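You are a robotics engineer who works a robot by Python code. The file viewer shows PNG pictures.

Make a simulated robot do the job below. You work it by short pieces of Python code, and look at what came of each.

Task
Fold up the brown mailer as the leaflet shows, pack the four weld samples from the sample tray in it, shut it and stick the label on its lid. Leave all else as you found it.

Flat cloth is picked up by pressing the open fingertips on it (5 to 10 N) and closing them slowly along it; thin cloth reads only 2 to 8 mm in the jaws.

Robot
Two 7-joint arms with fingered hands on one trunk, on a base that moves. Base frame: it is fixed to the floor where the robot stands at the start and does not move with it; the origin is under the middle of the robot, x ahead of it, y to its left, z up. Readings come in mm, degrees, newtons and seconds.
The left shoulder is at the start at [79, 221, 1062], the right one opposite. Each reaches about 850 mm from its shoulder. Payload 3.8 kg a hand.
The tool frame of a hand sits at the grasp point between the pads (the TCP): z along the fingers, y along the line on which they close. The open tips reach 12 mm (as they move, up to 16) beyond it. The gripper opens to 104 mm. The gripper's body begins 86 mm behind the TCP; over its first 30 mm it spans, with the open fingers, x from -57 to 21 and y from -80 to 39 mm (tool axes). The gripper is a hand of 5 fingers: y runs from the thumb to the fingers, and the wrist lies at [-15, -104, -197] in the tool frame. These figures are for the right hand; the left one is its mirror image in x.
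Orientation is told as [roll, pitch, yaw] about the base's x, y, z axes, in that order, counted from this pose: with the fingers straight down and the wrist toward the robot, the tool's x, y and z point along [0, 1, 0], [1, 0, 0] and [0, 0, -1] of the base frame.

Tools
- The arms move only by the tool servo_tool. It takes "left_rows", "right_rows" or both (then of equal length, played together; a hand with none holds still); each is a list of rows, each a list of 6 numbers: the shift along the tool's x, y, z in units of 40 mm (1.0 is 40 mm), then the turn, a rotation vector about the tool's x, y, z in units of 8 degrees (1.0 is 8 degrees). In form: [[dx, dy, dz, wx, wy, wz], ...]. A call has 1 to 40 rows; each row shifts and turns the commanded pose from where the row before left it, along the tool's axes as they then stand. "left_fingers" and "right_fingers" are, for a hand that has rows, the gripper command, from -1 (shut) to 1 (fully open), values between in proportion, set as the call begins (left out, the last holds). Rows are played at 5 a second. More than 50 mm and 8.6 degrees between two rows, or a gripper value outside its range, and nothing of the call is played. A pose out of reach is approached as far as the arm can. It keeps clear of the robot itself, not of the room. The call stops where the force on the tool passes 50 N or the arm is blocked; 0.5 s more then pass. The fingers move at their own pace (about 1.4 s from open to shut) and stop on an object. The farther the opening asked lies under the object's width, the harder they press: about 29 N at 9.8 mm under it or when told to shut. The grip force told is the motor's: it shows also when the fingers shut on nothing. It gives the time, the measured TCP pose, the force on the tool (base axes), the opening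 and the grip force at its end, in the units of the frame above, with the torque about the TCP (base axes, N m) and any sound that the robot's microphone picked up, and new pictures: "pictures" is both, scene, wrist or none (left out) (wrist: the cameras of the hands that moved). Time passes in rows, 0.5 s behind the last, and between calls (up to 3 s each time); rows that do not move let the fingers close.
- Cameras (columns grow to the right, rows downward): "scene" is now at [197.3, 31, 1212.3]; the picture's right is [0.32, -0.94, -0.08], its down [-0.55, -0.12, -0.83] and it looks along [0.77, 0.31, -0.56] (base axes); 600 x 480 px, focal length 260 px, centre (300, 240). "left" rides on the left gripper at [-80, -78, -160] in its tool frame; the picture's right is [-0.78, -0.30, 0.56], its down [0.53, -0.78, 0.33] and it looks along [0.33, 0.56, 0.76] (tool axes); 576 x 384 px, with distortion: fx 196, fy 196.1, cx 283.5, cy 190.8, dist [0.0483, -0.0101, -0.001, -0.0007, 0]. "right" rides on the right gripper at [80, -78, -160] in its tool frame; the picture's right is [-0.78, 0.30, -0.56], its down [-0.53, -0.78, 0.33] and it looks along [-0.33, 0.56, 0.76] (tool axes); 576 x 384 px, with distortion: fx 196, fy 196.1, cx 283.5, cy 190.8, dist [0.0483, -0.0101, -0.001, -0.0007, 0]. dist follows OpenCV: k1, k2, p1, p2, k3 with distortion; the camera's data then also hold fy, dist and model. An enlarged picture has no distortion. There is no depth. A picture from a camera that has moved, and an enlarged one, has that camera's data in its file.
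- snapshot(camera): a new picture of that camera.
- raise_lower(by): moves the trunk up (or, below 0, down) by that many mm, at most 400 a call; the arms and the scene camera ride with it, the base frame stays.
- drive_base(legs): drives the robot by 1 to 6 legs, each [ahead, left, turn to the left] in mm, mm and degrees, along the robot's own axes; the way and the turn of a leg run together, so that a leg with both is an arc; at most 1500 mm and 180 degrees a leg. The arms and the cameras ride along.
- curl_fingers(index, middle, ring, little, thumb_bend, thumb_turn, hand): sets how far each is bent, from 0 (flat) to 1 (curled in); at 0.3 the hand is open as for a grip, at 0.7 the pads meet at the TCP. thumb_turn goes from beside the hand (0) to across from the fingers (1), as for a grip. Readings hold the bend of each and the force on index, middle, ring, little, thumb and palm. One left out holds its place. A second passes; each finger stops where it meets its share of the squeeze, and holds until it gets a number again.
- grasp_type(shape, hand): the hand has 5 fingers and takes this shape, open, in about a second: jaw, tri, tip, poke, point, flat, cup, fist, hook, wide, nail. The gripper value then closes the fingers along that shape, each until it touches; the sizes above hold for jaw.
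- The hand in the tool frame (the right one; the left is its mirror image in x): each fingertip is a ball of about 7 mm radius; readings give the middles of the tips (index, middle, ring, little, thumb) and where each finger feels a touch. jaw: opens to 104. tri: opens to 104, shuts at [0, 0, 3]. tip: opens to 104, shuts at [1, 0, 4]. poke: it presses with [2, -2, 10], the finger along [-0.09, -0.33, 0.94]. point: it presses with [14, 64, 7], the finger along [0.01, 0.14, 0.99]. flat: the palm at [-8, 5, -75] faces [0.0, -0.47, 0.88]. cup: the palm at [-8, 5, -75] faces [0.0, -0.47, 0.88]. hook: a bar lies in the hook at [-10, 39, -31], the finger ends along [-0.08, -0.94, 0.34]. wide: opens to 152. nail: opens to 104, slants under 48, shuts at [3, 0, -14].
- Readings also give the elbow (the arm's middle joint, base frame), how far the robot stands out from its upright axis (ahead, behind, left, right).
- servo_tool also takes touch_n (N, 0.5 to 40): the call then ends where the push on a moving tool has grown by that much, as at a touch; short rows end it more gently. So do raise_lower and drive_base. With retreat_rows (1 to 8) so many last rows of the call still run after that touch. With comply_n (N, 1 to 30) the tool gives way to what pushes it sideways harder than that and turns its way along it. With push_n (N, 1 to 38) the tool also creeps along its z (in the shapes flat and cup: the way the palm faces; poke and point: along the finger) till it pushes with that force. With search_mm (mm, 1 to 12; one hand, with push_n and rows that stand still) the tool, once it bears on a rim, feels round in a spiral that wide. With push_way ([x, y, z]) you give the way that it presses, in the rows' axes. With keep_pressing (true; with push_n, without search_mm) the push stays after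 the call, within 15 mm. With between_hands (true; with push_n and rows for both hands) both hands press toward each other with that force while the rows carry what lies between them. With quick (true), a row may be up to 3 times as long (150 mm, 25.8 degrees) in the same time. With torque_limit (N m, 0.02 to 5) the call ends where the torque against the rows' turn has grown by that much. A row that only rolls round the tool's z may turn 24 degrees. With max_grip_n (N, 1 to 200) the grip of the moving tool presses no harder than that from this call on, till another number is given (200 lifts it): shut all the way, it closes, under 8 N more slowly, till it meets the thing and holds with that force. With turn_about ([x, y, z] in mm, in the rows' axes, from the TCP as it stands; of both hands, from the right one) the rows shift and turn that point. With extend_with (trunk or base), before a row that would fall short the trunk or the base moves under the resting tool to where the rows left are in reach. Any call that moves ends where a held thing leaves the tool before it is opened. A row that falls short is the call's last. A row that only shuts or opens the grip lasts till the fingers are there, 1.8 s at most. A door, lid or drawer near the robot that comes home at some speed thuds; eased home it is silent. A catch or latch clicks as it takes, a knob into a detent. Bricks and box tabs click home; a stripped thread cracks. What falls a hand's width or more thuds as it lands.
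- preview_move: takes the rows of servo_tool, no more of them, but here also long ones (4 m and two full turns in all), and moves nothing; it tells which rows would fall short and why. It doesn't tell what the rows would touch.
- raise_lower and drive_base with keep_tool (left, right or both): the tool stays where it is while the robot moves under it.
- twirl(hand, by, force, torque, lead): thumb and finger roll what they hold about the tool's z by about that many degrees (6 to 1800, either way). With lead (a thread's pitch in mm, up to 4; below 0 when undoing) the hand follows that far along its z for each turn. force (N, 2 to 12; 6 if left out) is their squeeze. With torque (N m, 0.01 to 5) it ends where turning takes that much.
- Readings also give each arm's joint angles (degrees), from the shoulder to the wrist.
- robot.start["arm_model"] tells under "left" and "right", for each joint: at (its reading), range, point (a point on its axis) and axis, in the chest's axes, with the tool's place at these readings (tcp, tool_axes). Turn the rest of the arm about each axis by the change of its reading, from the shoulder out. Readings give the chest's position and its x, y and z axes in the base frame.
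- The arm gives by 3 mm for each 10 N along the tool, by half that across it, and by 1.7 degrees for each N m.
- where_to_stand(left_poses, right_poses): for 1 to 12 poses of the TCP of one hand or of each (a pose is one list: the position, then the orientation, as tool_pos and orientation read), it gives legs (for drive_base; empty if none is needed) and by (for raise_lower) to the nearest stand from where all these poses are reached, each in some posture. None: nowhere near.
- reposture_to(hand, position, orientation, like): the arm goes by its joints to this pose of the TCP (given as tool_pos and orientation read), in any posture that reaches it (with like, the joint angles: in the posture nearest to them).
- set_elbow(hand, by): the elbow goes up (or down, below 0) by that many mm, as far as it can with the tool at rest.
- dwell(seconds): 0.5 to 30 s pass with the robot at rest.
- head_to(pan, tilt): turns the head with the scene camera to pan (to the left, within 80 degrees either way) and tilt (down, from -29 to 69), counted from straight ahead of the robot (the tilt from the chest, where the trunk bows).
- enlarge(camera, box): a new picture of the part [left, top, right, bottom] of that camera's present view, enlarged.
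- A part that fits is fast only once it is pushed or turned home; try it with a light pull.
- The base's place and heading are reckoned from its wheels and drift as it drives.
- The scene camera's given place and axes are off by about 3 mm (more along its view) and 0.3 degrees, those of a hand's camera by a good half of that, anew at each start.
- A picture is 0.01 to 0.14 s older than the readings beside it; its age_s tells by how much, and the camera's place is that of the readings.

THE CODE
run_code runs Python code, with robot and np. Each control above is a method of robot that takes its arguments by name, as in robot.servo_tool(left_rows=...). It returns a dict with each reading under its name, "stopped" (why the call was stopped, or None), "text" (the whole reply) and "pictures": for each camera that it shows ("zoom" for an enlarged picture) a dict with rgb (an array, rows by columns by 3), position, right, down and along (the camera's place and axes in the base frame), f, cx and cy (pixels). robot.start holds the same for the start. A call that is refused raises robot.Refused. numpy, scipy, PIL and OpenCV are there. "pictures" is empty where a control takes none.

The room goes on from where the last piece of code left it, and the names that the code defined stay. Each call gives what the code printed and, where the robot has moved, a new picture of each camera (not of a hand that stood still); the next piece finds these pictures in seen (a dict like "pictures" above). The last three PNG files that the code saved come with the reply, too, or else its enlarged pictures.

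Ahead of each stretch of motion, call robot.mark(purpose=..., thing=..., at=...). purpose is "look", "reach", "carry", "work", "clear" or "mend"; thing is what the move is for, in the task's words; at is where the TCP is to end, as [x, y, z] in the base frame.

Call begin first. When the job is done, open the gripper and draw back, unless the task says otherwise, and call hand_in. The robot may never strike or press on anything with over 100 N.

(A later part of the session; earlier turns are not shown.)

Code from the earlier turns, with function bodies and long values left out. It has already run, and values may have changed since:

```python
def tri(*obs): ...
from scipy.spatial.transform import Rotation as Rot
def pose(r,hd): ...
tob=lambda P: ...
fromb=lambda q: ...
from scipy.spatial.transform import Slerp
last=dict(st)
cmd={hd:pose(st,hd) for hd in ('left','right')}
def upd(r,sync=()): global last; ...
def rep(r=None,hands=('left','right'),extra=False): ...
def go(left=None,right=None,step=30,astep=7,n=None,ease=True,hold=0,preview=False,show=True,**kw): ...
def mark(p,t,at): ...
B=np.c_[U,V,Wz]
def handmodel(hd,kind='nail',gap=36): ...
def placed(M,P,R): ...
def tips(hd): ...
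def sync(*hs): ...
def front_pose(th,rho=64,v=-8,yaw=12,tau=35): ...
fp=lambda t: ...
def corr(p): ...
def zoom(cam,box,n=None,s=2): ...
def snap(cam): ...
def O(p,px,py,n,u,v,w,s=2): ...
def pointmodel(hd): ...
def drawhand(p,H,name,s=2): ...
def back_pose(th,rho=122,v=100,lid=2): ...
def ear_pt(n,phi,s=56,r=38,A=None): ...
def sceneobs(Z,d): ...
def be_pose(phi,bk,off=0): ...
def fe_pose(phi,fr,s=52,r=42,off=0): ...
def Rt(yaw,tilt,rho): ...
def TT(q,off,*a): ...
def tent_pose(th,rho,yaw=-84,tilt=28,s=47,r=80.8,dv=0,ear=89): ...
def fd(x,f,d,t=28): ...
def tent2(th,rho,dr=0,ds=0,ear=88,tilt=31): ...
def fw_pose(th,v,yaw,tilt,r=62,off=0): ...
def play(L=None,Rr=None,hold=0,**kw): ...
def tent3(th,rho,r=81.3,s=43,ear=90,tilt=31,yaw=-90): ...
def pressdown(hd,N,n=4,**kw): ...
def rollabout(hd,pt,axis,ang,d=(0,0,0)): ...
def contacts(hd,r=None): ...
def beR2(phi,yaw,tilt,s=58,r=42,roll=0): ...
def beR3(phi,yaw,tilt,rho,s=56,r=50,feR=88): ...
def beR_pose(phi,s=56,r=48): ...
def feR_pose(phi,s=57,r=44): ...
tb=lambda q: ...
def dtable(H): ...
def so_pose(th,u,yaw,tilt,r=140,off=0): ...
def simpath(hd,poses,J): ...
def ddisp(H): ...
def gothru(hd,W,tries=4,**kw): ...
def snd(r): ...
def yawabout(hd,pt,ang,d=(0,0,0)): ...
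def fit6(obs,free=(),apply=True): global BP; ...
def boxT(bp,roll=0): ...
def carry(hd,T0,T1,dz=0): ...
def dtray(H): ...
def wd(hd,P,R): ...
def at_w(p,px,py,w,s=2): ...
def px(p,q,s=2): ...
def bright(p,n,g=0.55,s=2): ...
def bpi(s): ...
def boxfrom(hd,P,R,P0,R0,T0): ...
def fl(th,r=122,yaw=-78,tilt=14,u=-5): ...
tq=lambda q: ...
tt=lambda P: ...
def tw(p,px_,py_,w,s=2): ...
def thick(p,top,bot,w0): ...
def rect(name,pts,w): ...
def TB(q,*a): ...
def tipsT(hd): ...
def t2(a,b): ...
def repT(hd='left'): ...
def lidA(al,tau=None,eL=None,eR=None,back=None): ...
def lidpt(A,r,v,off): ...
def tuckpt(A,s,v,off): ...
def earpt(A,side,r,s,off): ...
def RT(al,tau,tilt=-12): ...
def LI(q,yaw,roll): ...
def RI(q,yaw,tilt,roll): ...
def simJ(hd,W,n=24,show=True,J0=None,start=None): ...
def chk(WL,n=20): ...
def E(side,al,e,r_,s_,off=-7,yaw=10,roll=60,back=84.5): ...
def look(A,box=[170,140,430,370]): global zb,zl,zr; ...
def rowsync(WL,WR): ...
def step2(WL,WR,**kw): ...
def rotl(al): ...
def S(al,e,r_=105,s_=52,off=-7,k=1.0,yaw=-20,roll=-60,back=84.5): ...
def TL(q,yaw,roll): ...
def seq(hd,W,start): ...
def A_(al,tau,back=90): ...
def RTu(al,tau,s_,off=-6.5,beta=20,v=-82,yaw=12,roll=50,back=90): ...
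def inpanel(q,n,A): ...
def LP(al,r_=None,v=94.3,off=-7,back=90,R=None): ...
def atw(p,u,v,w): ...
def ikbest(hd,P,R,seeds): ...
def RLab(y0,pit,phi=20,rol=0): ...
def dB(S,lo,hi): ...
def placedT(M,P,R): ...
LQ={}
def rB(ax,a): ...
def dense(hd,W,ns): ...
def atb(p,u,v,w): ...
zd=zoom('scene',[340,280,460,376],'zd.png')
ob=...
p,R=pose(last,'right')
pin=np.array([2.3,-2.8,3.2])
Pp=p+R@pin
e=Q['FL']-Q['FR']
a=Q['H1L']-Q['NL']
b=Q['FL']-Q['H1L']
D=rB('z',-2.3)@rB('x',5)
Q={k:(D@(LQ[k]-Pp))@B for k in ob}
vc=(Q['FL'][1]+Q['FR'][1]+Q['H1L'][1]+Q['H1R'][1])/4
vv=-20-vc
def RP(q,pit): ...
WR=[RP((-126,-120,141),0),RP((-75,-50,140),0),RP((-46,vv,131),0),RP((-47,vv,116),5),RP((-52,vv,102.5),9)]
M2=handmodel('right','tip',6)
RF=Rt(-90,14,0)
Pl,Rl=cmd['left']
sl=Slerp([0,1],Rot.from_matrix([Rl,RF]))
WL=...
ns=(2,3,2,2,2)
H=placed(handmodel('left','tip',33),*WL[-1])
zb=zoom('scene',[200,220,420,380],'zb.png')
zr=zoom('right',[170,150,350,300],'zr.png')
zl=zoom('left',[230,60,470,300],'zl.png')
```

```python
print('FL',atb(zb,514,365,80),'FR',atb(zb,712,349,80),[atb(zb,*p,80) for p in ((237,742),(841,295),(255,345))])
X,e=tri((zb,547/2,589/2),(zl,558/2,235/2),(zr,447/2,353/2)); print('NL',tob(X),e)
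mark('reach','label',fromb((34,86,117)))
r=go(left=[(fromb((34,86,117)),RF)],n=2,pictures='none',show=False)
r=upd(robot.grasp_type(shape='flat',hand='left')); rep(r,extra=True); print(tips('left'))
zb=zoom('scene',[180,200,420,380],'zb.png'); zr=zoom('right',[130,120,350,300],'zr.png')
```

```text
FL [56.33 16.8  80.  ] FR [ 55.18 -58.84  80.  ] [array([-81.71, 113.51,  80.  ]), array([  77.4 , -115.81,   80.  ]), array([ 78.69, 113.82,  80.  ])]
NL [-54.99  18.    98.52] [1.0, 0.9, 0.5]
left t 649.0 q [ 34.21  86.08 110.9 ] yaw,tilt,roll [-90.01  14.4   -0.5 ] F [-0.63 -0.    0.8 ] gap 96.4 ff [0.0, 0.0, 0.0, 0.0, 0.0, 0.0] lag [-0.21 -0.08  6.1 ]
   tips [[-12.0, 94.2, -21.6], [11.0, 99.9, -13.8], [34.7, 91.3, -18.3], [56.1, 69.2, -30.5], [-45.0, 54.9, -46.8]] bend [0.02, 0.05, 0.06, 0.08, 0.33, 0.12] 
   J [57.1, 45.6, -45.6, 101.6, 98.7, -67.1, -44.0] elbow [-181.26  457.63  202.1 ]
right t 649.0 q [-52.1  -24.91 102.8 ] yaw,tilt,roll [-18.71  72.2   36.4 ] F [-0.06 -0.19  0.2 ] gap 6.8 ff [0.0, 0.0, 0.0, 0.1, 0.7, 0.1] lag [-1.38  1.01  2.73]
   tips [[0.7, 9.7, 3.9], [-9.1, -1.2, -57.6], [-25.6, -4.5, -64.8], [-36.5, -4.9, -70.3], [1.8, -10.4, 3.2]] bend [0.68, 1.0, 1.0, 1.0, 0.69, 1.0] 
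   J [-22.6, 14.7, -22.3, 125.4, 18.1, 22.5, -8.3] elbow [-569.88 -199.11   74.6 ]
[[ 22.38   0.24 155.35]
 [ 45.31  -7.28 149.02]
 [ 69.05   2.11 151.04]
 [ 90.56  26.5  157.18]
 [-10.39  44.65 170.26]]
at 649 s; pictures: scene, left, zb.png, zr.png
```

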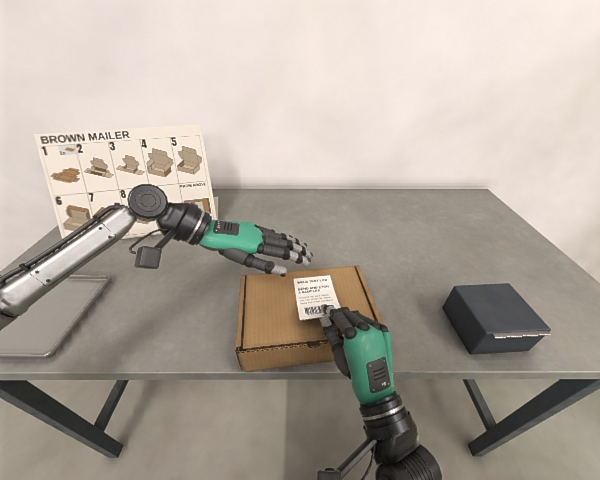

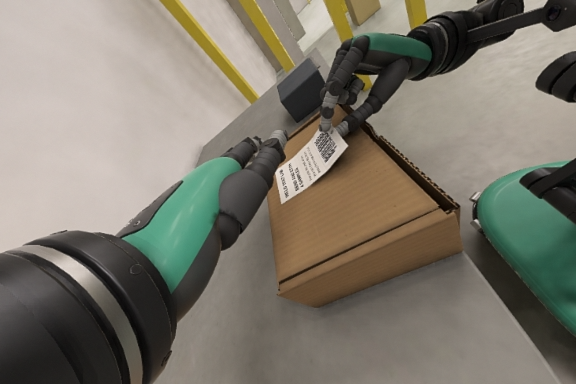

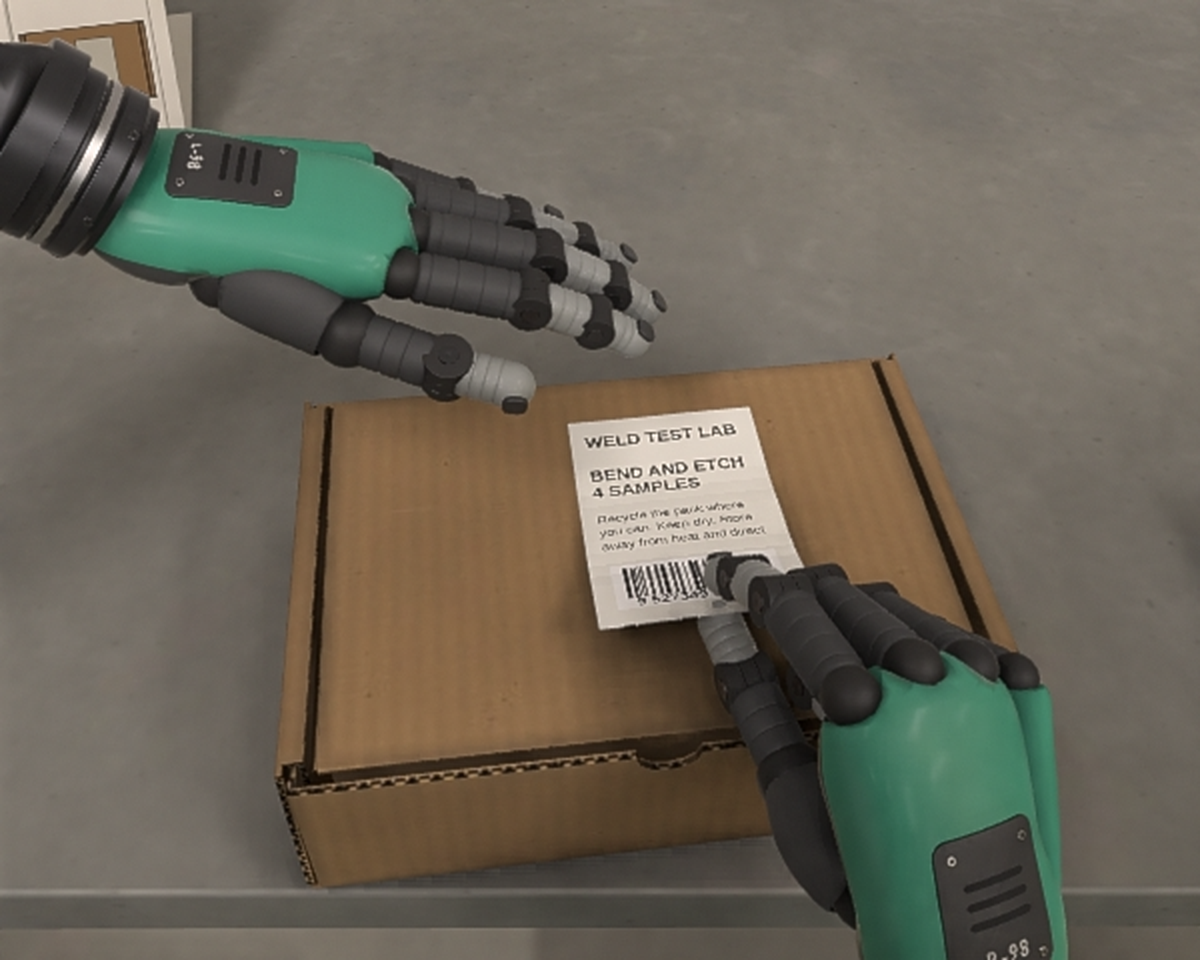

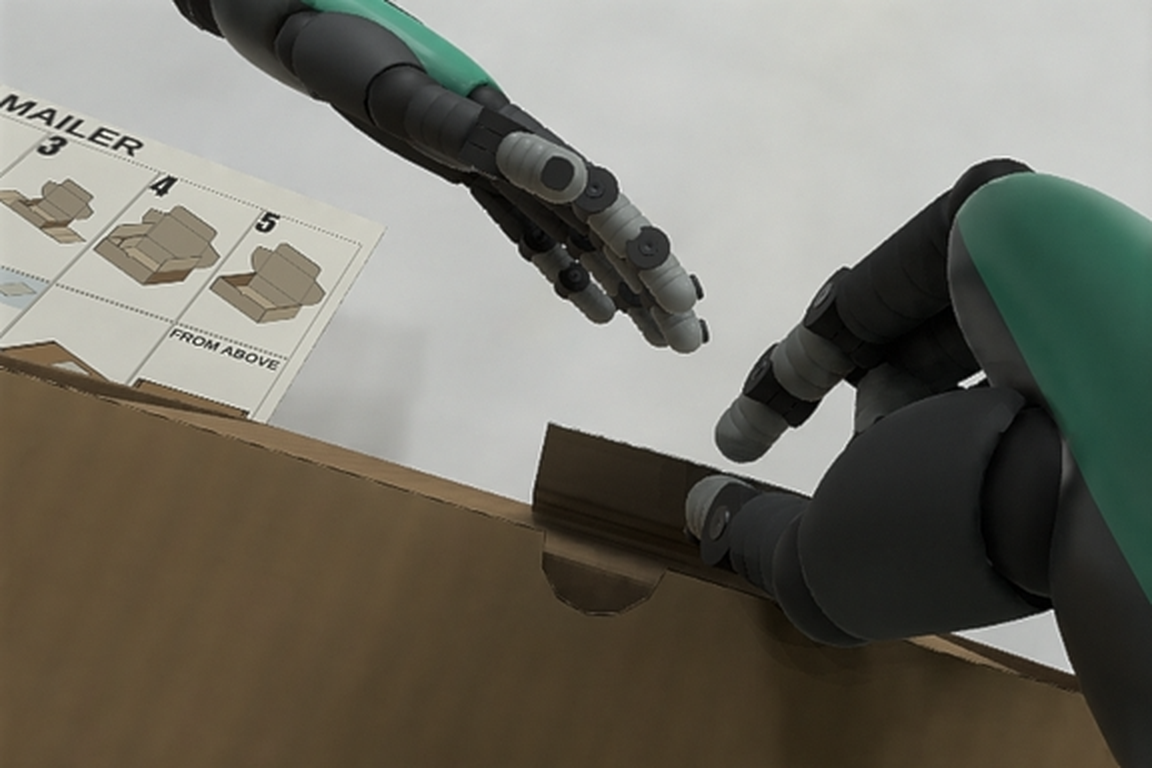

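```python
sync('left')
ftL=np.array(last['left_fingertips']); mid=ftL[1]
best=None
for ro in (-8,8):
    Rr=rB('y',ro)@RF; t_=(ftL-mid)@Rr.T@B; print(ro,t_.round(1).tolist())
    if t_[0,2]<5: best=Rr
RF2=best
def LF(q,Rr=None):
    Rr=RF2 if Rr is None else Rr; return (fromb(q)-Rr@mid,Rr)
W=[LF((45,-22,110)),LF((45,-23,93))]
mark('work','label',LF((45,-23,87))[0])
r=go(left=W,step=18,pictures='none',show=False)
print(r['stopped'],tips('left')[:3])
if not r['stopped']:
    r=pressdown('left',15,n=8,pictures='none'); rep(r); print(tips('left'),contacts('left'),last['left_bend'],snd(r))
zb=zoom('scene',[200,220,420,380],'zb.png'); zr=zoom('right',[170,150,350,300],'zr.png'); zl=zoom('left',[230,80,410,230],'zl.png')
```

```text
-8 [[-23.6, 7.4, 2.9], [0.0, 0.0, 0.0], [23.2, 9.4, 5.6], [43.4, 33.8, 15.0], [-58.4, 51.6, 13.1]]
8 [[-21.9, 7.4, 9.3], [0.0, 0.0, 0.0], [23.8, 9.4, -1.0], [45.9, 33.8, 2.4], [-52.5, 51.6, 28.7]]
None [[ 21.46 -17.52 101.02]
 [ 44.71 -28.82 102.14]
 [ 64.4  -18.97 106.6 ]]
  > left joints allow a turn about the tool's z of: [150.0, -150.0]
left t 652.6 q [39.97 68.07 32.7 ] yaw,tilt,roll [-92.21  16.3    8.7 ] F [ 0.25  0.76 12.5 ] gap 0.0 ff [5.5, 7.6, 0.2, 0.0, 0.3, 0.1] lag [0. 0. 0.]
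  > left joints allow a turn about the tool's z of: [150.0, -150.0]
left t 652.6 q [39.97 68.07 32.7 ] yaw,tilt,roll [-92.21  16.3    8.7 ] F [ 0.25  0.76 12.5 ] gap 0.0 ff [5.5, 7.6, 0.2, 0.0, 0.3, 0.1] lag [0. 0. 0.]
right t 652.6 q [-52.23 -24.65 103.6 ] yaw,tilt,roll [-18.61  72.2   36.4 ] F [1.01 0.19 2.9 ] gap 9.6 ff [0.0, 0.1, 0.0, 0.0, 4.0, 0.0] lag [-1.26  0.76  1.93]
[[ 21.45 -18.09  84.97]
 [ 43.89 -29.38  85.33]
 [ 63.89 -17.74  87.14]
 [ 85.82   8.03  91.87]
 [ -9.56  28.51  86.92]] {'index': array([ 21.6, -18.7,  80.1]), 'middle': array([ 43.8, -29.7,  80.4]), 'thumb': array([-9.4, 19.6, 88.1])} [0.0, 0.0, 0.0, 0.03, 0.32, 0.0] []
at 653 s; pictures: scene, right, left, zb.png, zr.png, zl.png
```

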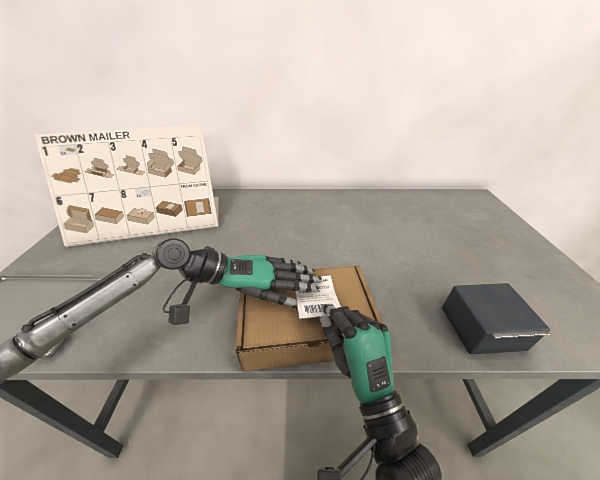

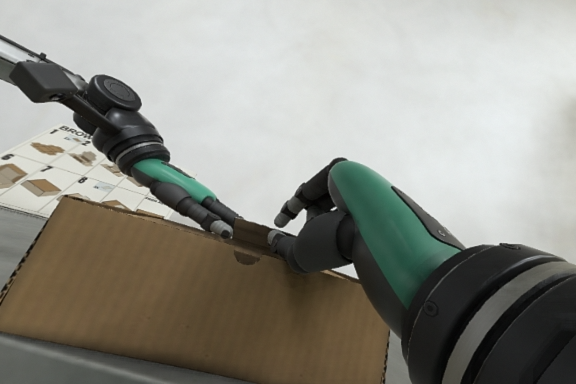

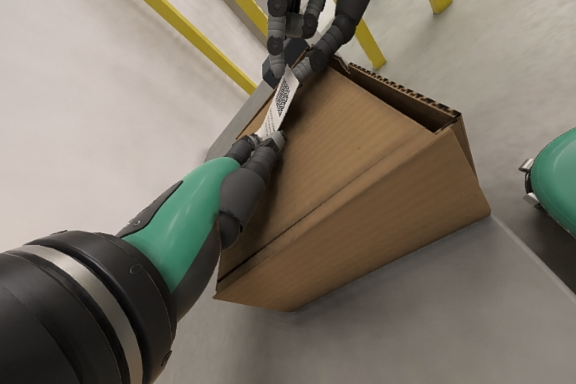

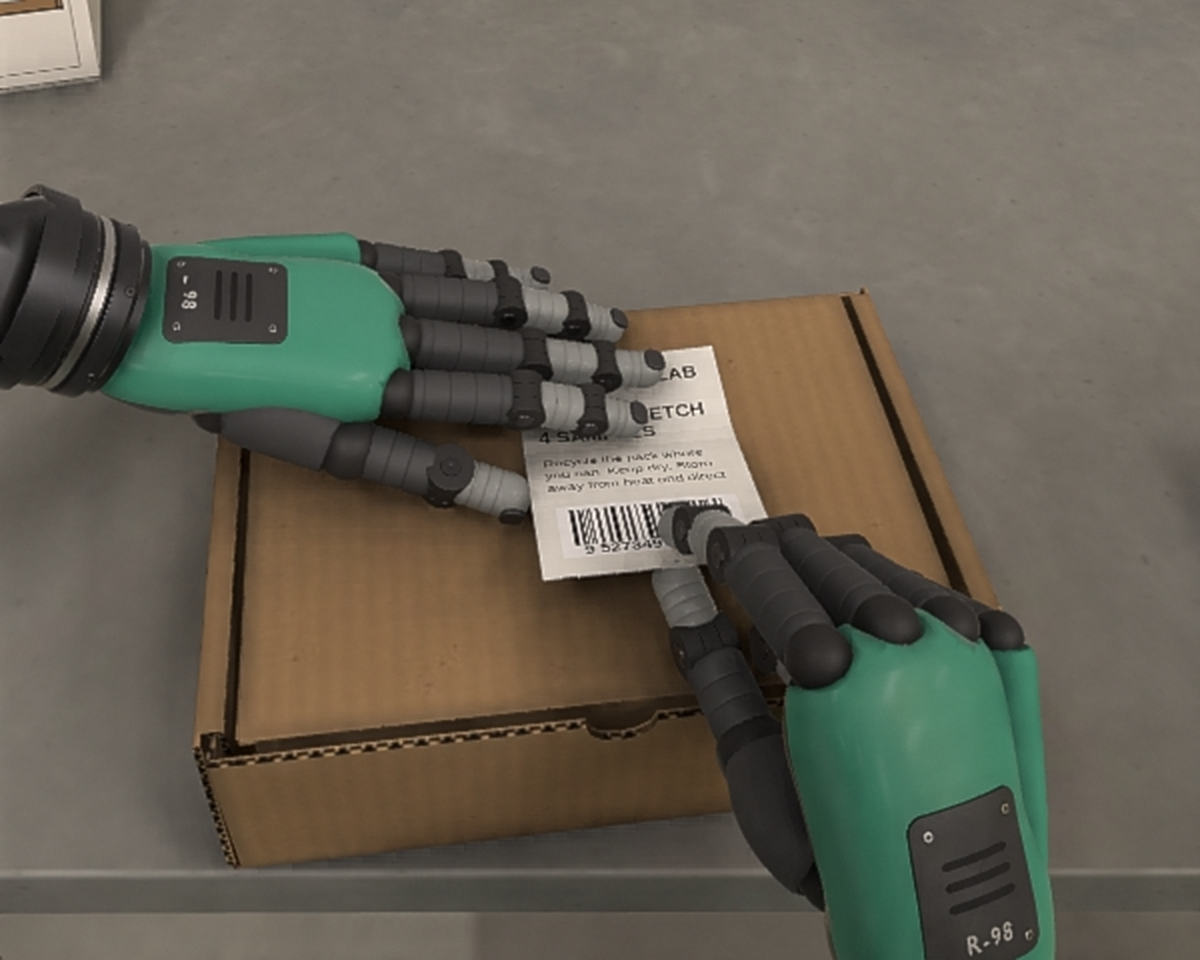

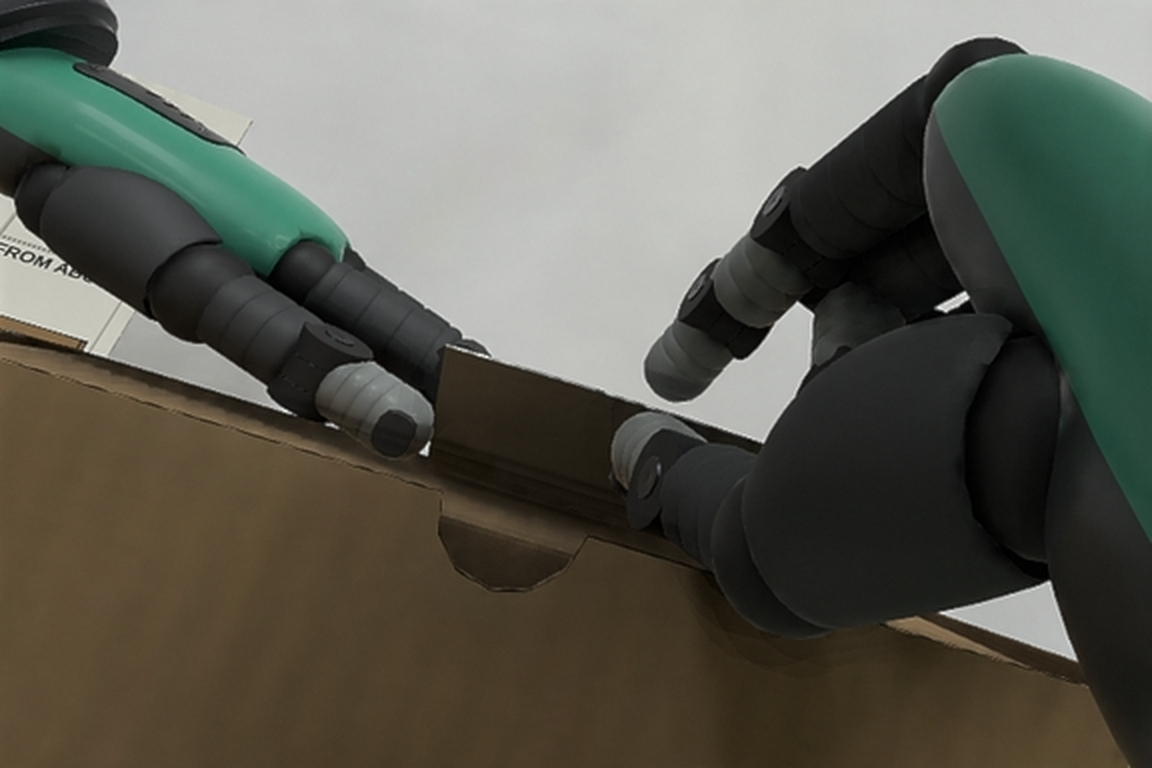

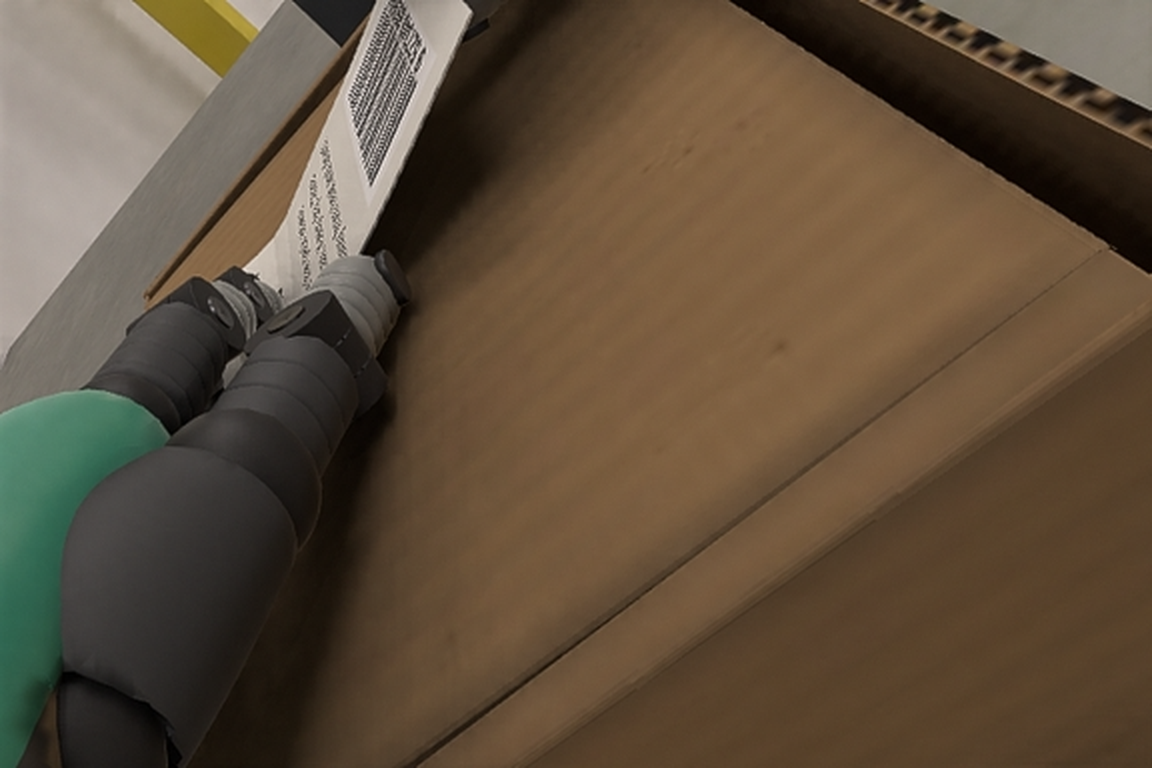

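```python
print(contacts('right'))
Pc,Rc=cmd['right']
W=[(Pc+B@np.array([-3,0,1.5]),Rc),(Pc+B@np.array([-9,0,1.5]),Rc)]
mark('clear','label',W[-1][0])
r=go(right=W,n=5,ease=False,hold=2,pictures='none'); rep(r,('left',)); print(contacts('right'),contacts('left'),snd(r))
zb=zoom('scene',[250,250,380,350],'zb.png'); zr=zoom('right',[170,150,350,300],'zr.png'); zl=zoom('left',[240,40,360,160],'zl.png')
```

```text
{'thumb': array([-90.6, -31.2,  78.3])}
  > right joints allow a turn about the tool's z of: [20.0, -90.0]
right t 654.5 q [-62.64 -24.28 105.8 ] yaw,tilt,roll [-18.91  72.3   36.6 ] F [ 0.51 -0.06  0.1 ] gap 10.6 ff [0.0, 0.1, 0.1, 0.1, 0.0, 0.0] lag [0.15 0.39 1.23]
  > right joints allow a turn about the tool's z of: [20.0, -90.0]
left t 654.5 q [40.01 67.22 33.2 ] yaw,tilt,roll [-92.21  17.     8.9 ] F [-1.61 -0.42 18.9 ] gap 0.0 ff [10.4, 7.5, 0.0, 0.0, 0.2, 0.1] lag [-0.03  0.85 -0.5 ]
{} {'index': array([ 21.1, -17.8,  78.9]), 'middle': array([ 43.7, -29.3,  80.3])} []
at 655 s; pictures: scene, right, zb.png, zr.png, zl.png
```

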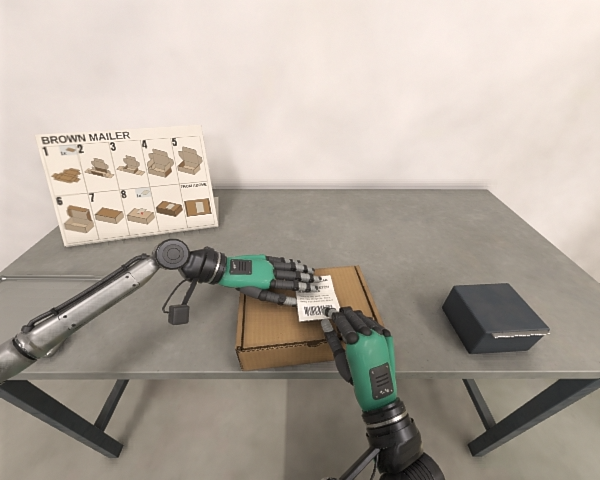

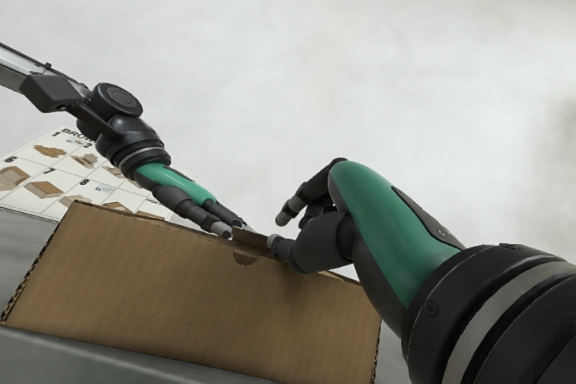

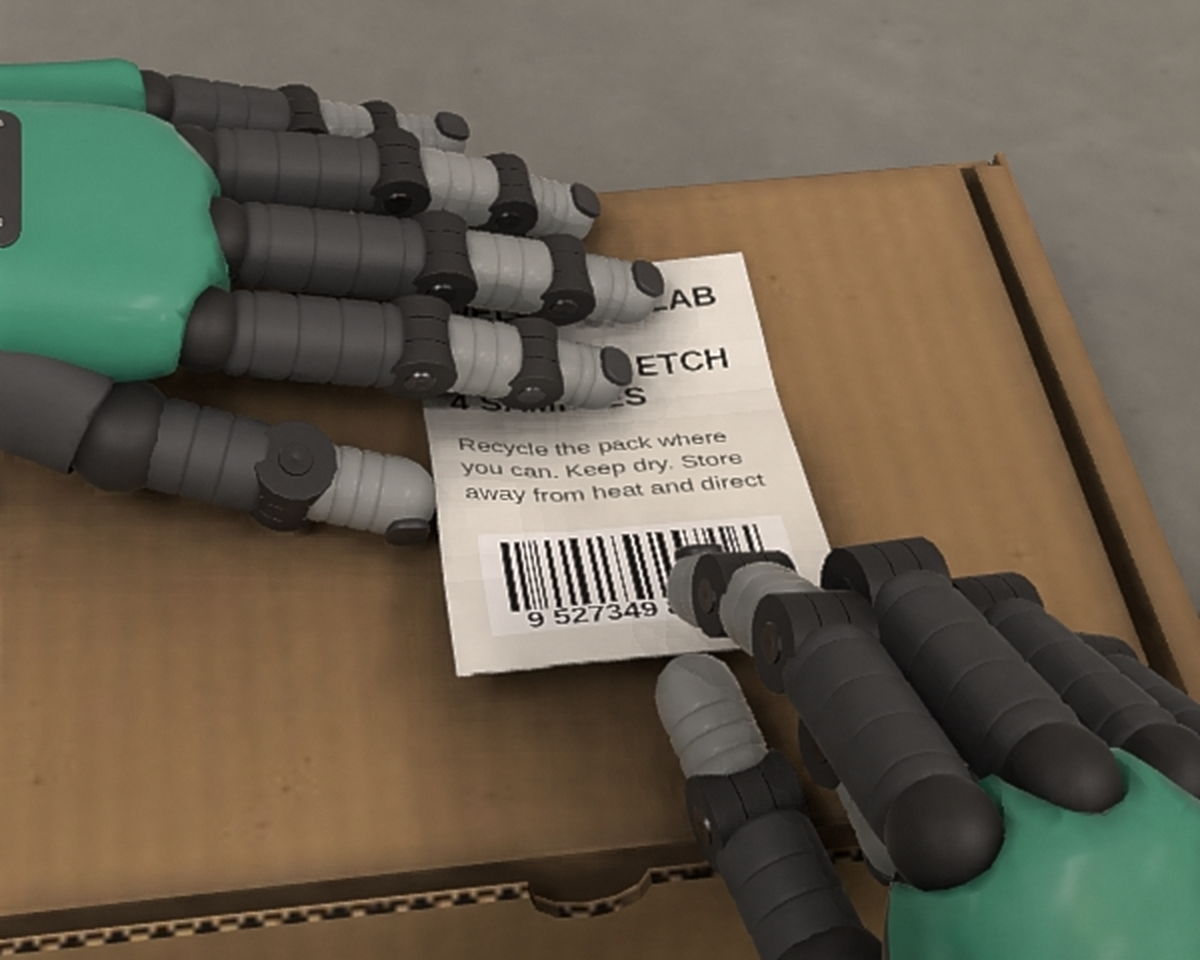

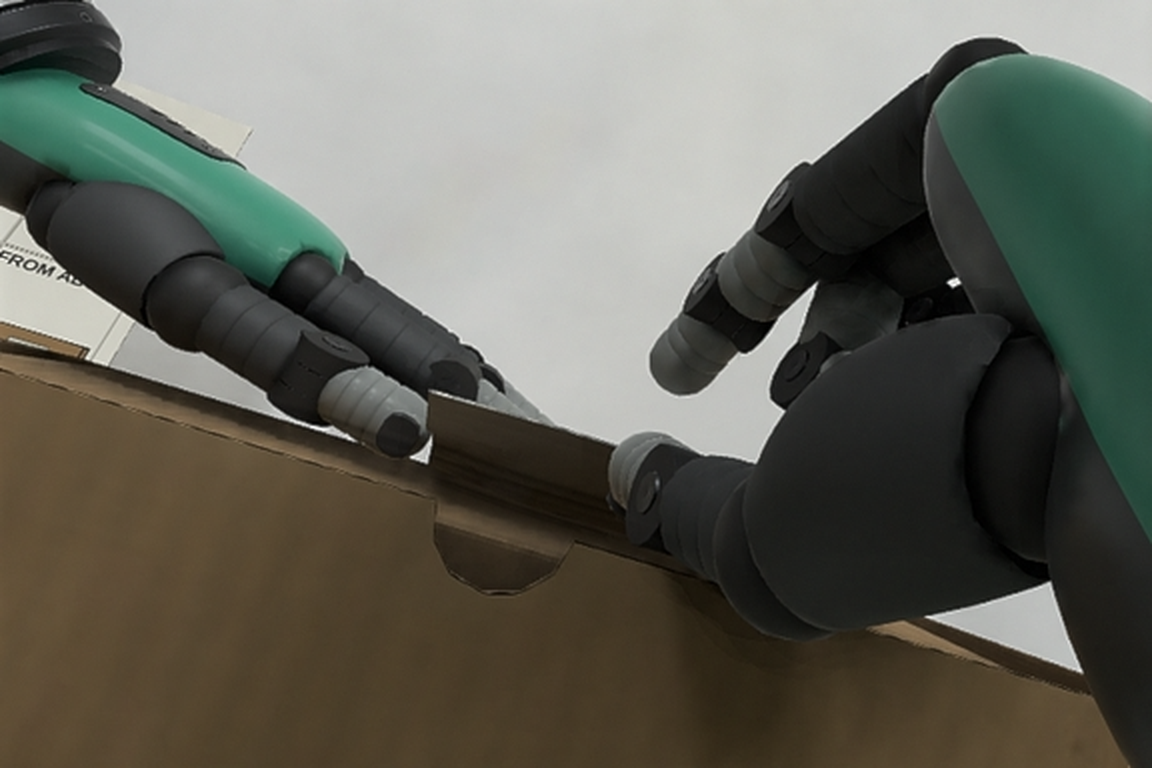

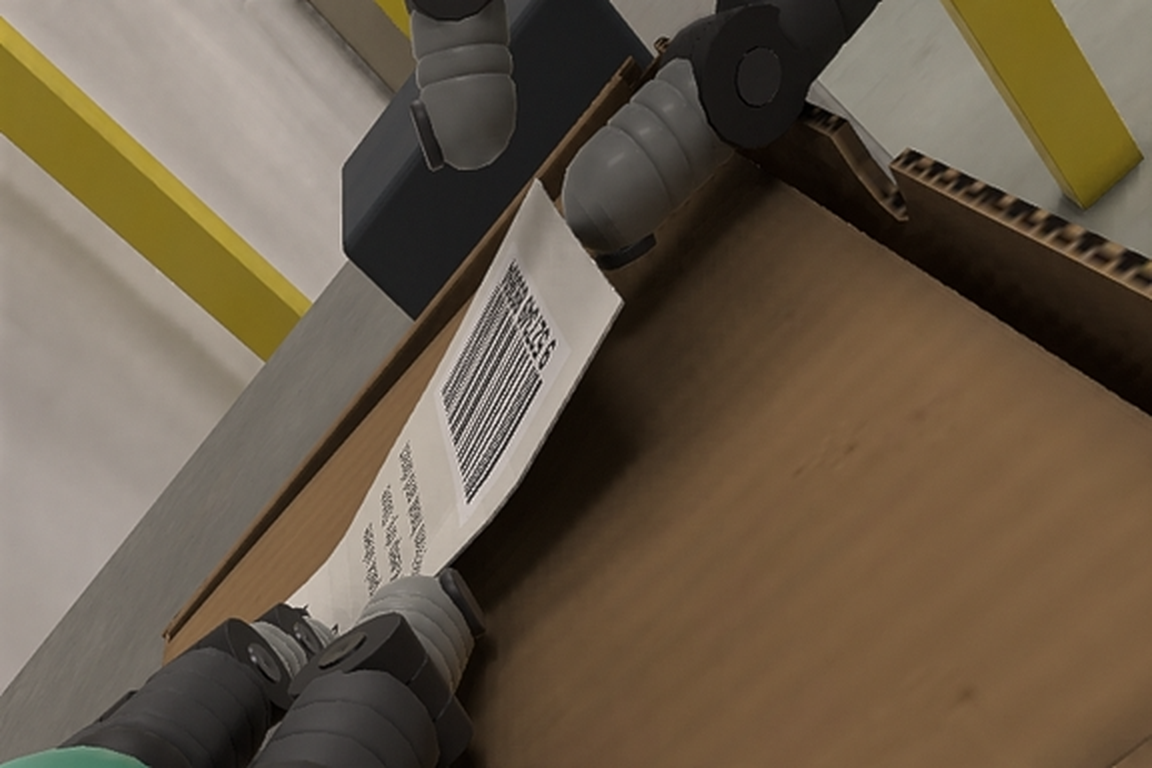

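```python
Pc,Rc=cmd['right']
WR=[(Pc+B@np.array([-20,-4,6]),Rc),(fromb((-120,-70,128)),RLab(5,12,22,0)),(fromb((-150,-165,150)),RLab(0,12,22,0))]
sync('left'); Pl,Rl=cmd['left']; ftL=np.array(last['left_fingertips']); mid=ftL[1]; print(ftL)
RF3=rB('y',-5.5)@Rt(-90,14,0)
WL=[(Pl+B@np.array([0,1,10]),Rl),(Pl+B@np.array([-3,10,28]),Rl),LF((10,-32,122),RF3)]
mark('clear','label',WR[-1][0])
r=step2(dense('left',WL,(2,2,3)),dense('right',WR,(2,2,3)),right_fingers=0.0,pictures='none') if False else None
rows=rowsync(dense('left',WL,(2,2,3)),dense('right',WR,(2,2,3))); print(robot.preview_move(**rows)['text'][:300])
r=upd(robot.servo_tool(**rows,pictures='none'))
for hd,W in (('left',WL),('right',WR)): cmd[hd]=pose(last,hd) if r['stopped'] else W[-1]
rep(r); print(tips('left'),contacts('left'),snd(r))
zb=zoom('scene',[200,220,420,380],'zb.png'); zl=zoom('left',[230,60,410,210],'zl.png')
```

```text
[[-11.5  96.7 -24.8]
 [ 10.1 106.8 -20.1]
 [ 31.2  96.7 -24. ]
 [ 55.   73.8 -33.2]
 [-39.7  56.4 -47.2]]
every row is in reach
left fingertips at the last pose, as now bent (base frame): [[580.0, 285.0, 907.0], [605.0, 282.0, 906.0], [622.0, 299.0, 910.0], [636.0, 330.0, 916.0], [539.0, 318.0, 918.0]]
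right fingertips at the last pose, as now bent (base frame): [[499.0, 110.0, 960.0], [458.0, 74.0, 954
  > left joints allow a turn about the tool's z of: [160.0, -120.0]
  > right joints allow a turn about the tool's z of: [20.0, -90.0]
left t 656.8 q [ 4.8  69.01 64.5 ] yaw,tilt,roll [-91.11  10.9    5.4 ] F [-0.09 -0.28 -0.8 ] gap 0.0 ff [0.1, 0.0, 0.1, 0.0, 0.1, 0.0] lag [-0.51 -2.25 11.4 ]
right t 656.8 q [-149.12 -163.63  149.9 ] yaw,tilt,roll [-5.91 77.8  20.9 ] F [-1.08  0.25 -0.5 ] gap 10.6 ff [0.0, 0.0, 0.0, 0.0, 0.0, 0.0] lag [-0.88 -1.37  0.1 ]
[[-11.74 -20.05 104.94]
 [ 12.3  -31.01 104.38]
 [ 31.85 -21.41 109.13]
 [ 54.84   2.42 117.26]
 [-40.07  22.67 117.64]] {} []
at 657 s; pictures: scene, right, left, zb.png, zl.png
```

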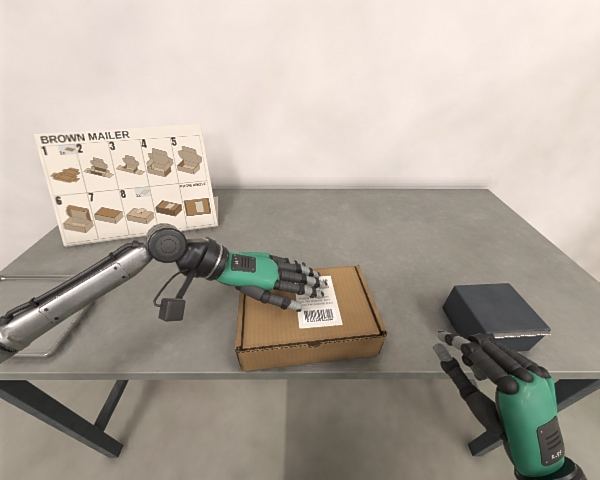

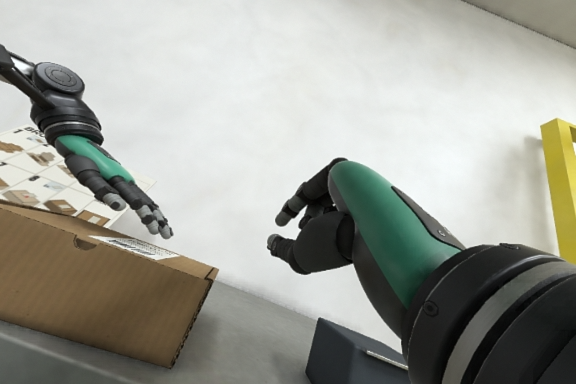

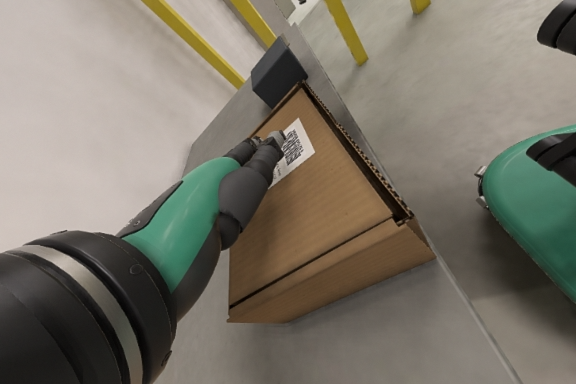

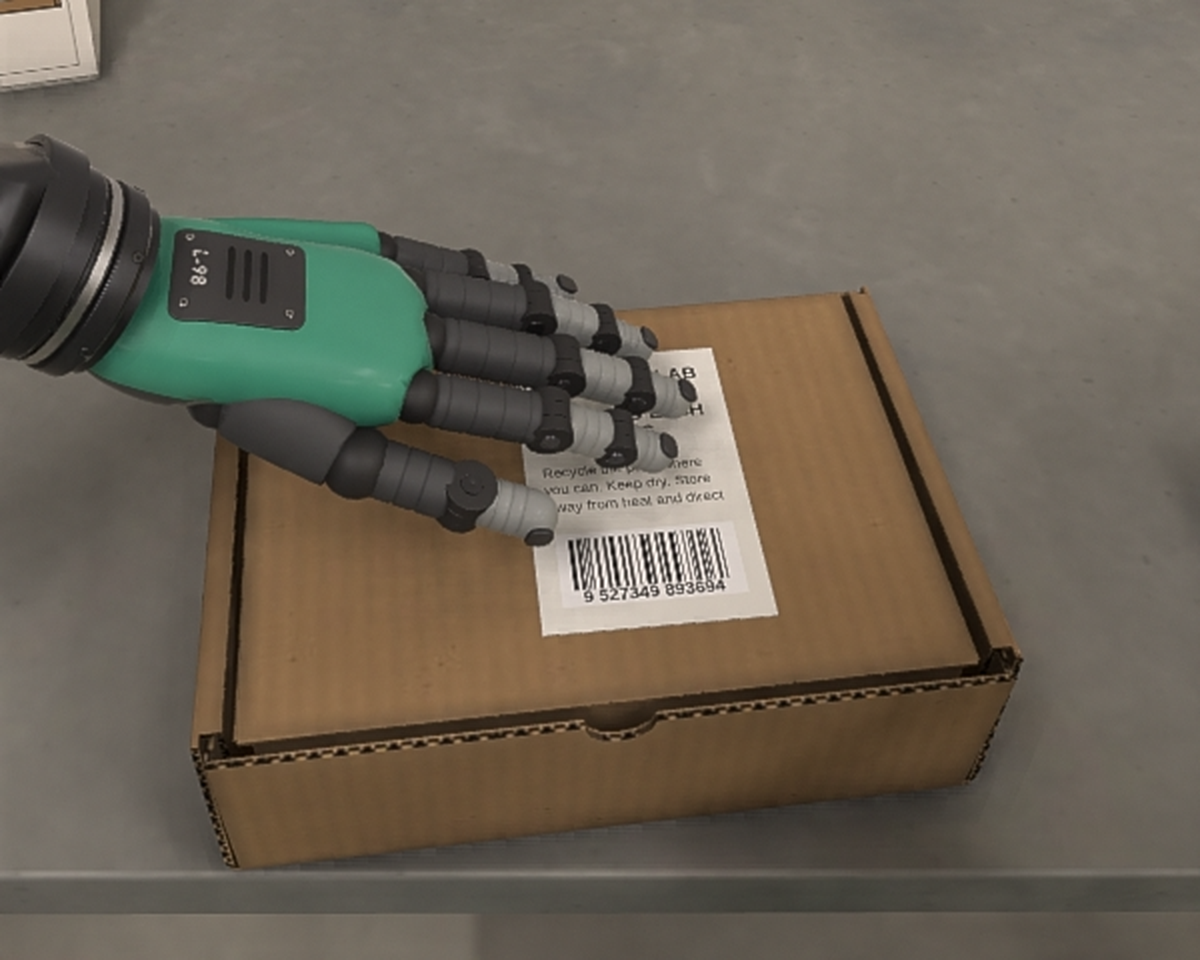

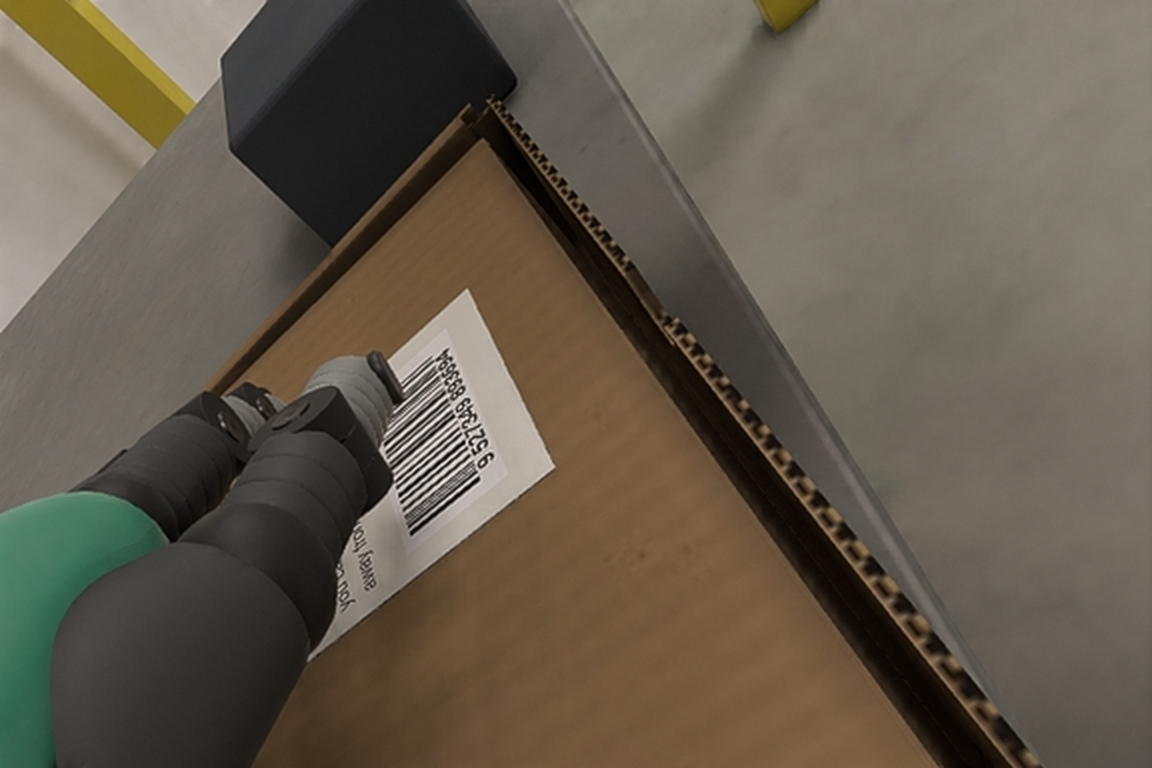

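```python
print([atb(zb,*p,80) for p in ((542,635),(778,614),(711,348))])
sync('left'); mid=np.array(last['left_fingertips'])[1]
RF3=rB('y',-5)@Rt(-89,14,0)
W=[LF((-18,-42,100),RF3),LF((-26,-44,90),RF3)]
mark('work','label',LF((44,-44,85),RF3)[0])
r=go(left=W,step=14,pictures='none',show=False); print(r['stopped'],tips('left')[[0,1,2,4]])
if not r['stopped']:
    Rl=cmd['left'][1]; dn=list(Rl.T@np.array([0,0,-1.])); fw=Rl.T@B@np.array([1.,0,0])
    rows=[[0]*6]*7+[list(fw*s/40)+[0,0,0] for s in (3,6,7,7,7,7,7,7,7,7,4)]
    r=upd(robot.servo_tool(left_rows=rows,push_n=15,push_way=dn,keep_pressing=True,pictures='none'),sync=('left',)); rep(r,('left',)); print(tips('left'),contacts('left'),snd(r))
zb=zoom('scene',[200,220,420,380],'zb.png'); zr=zoom('right',[0,150,260,380],'zr.png')
```

```text
[array([-57.66,  19.85,  80.  ]), array([-59.5 , -55.31,  80.  ]), array([ 55.44, -58.65,  80.  ])]
None [[-52.48 -35.    89.73]
 [-28.31 -45.67  89.6 ]
 [ -8.85 -35.59  93.73]
 [-81.3    7.96 100.36]]
  > left joints allow a turn about the tool's z of: [150.0, -140.0]
left t 662.3 q [28.23 46.46 33.2 ] yaw,tilt,roll [-92.21  17.1    6.  ] F [-9.33  1.07 16.  ] gap 0.0 ff [8.7, 7.5, 0.2, 0.0, 0.0, 0.0] lag [0. 0. 0.]
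[[ 10.57 -38.43  84.44]
 [ 33.87 -48.63  84.85]
 [ 54.73 -39.14  86.99]
 [ 77.02 -15.65  96.05]
 [-17.75   6.88  90.68]] {'index': array([ 11.2, -37.5,  80.1]), 'middle': array([ 32.9, -48.4,  79.8])} []
at 662 s; pictures: scene, left, zb.png, zr.png
```

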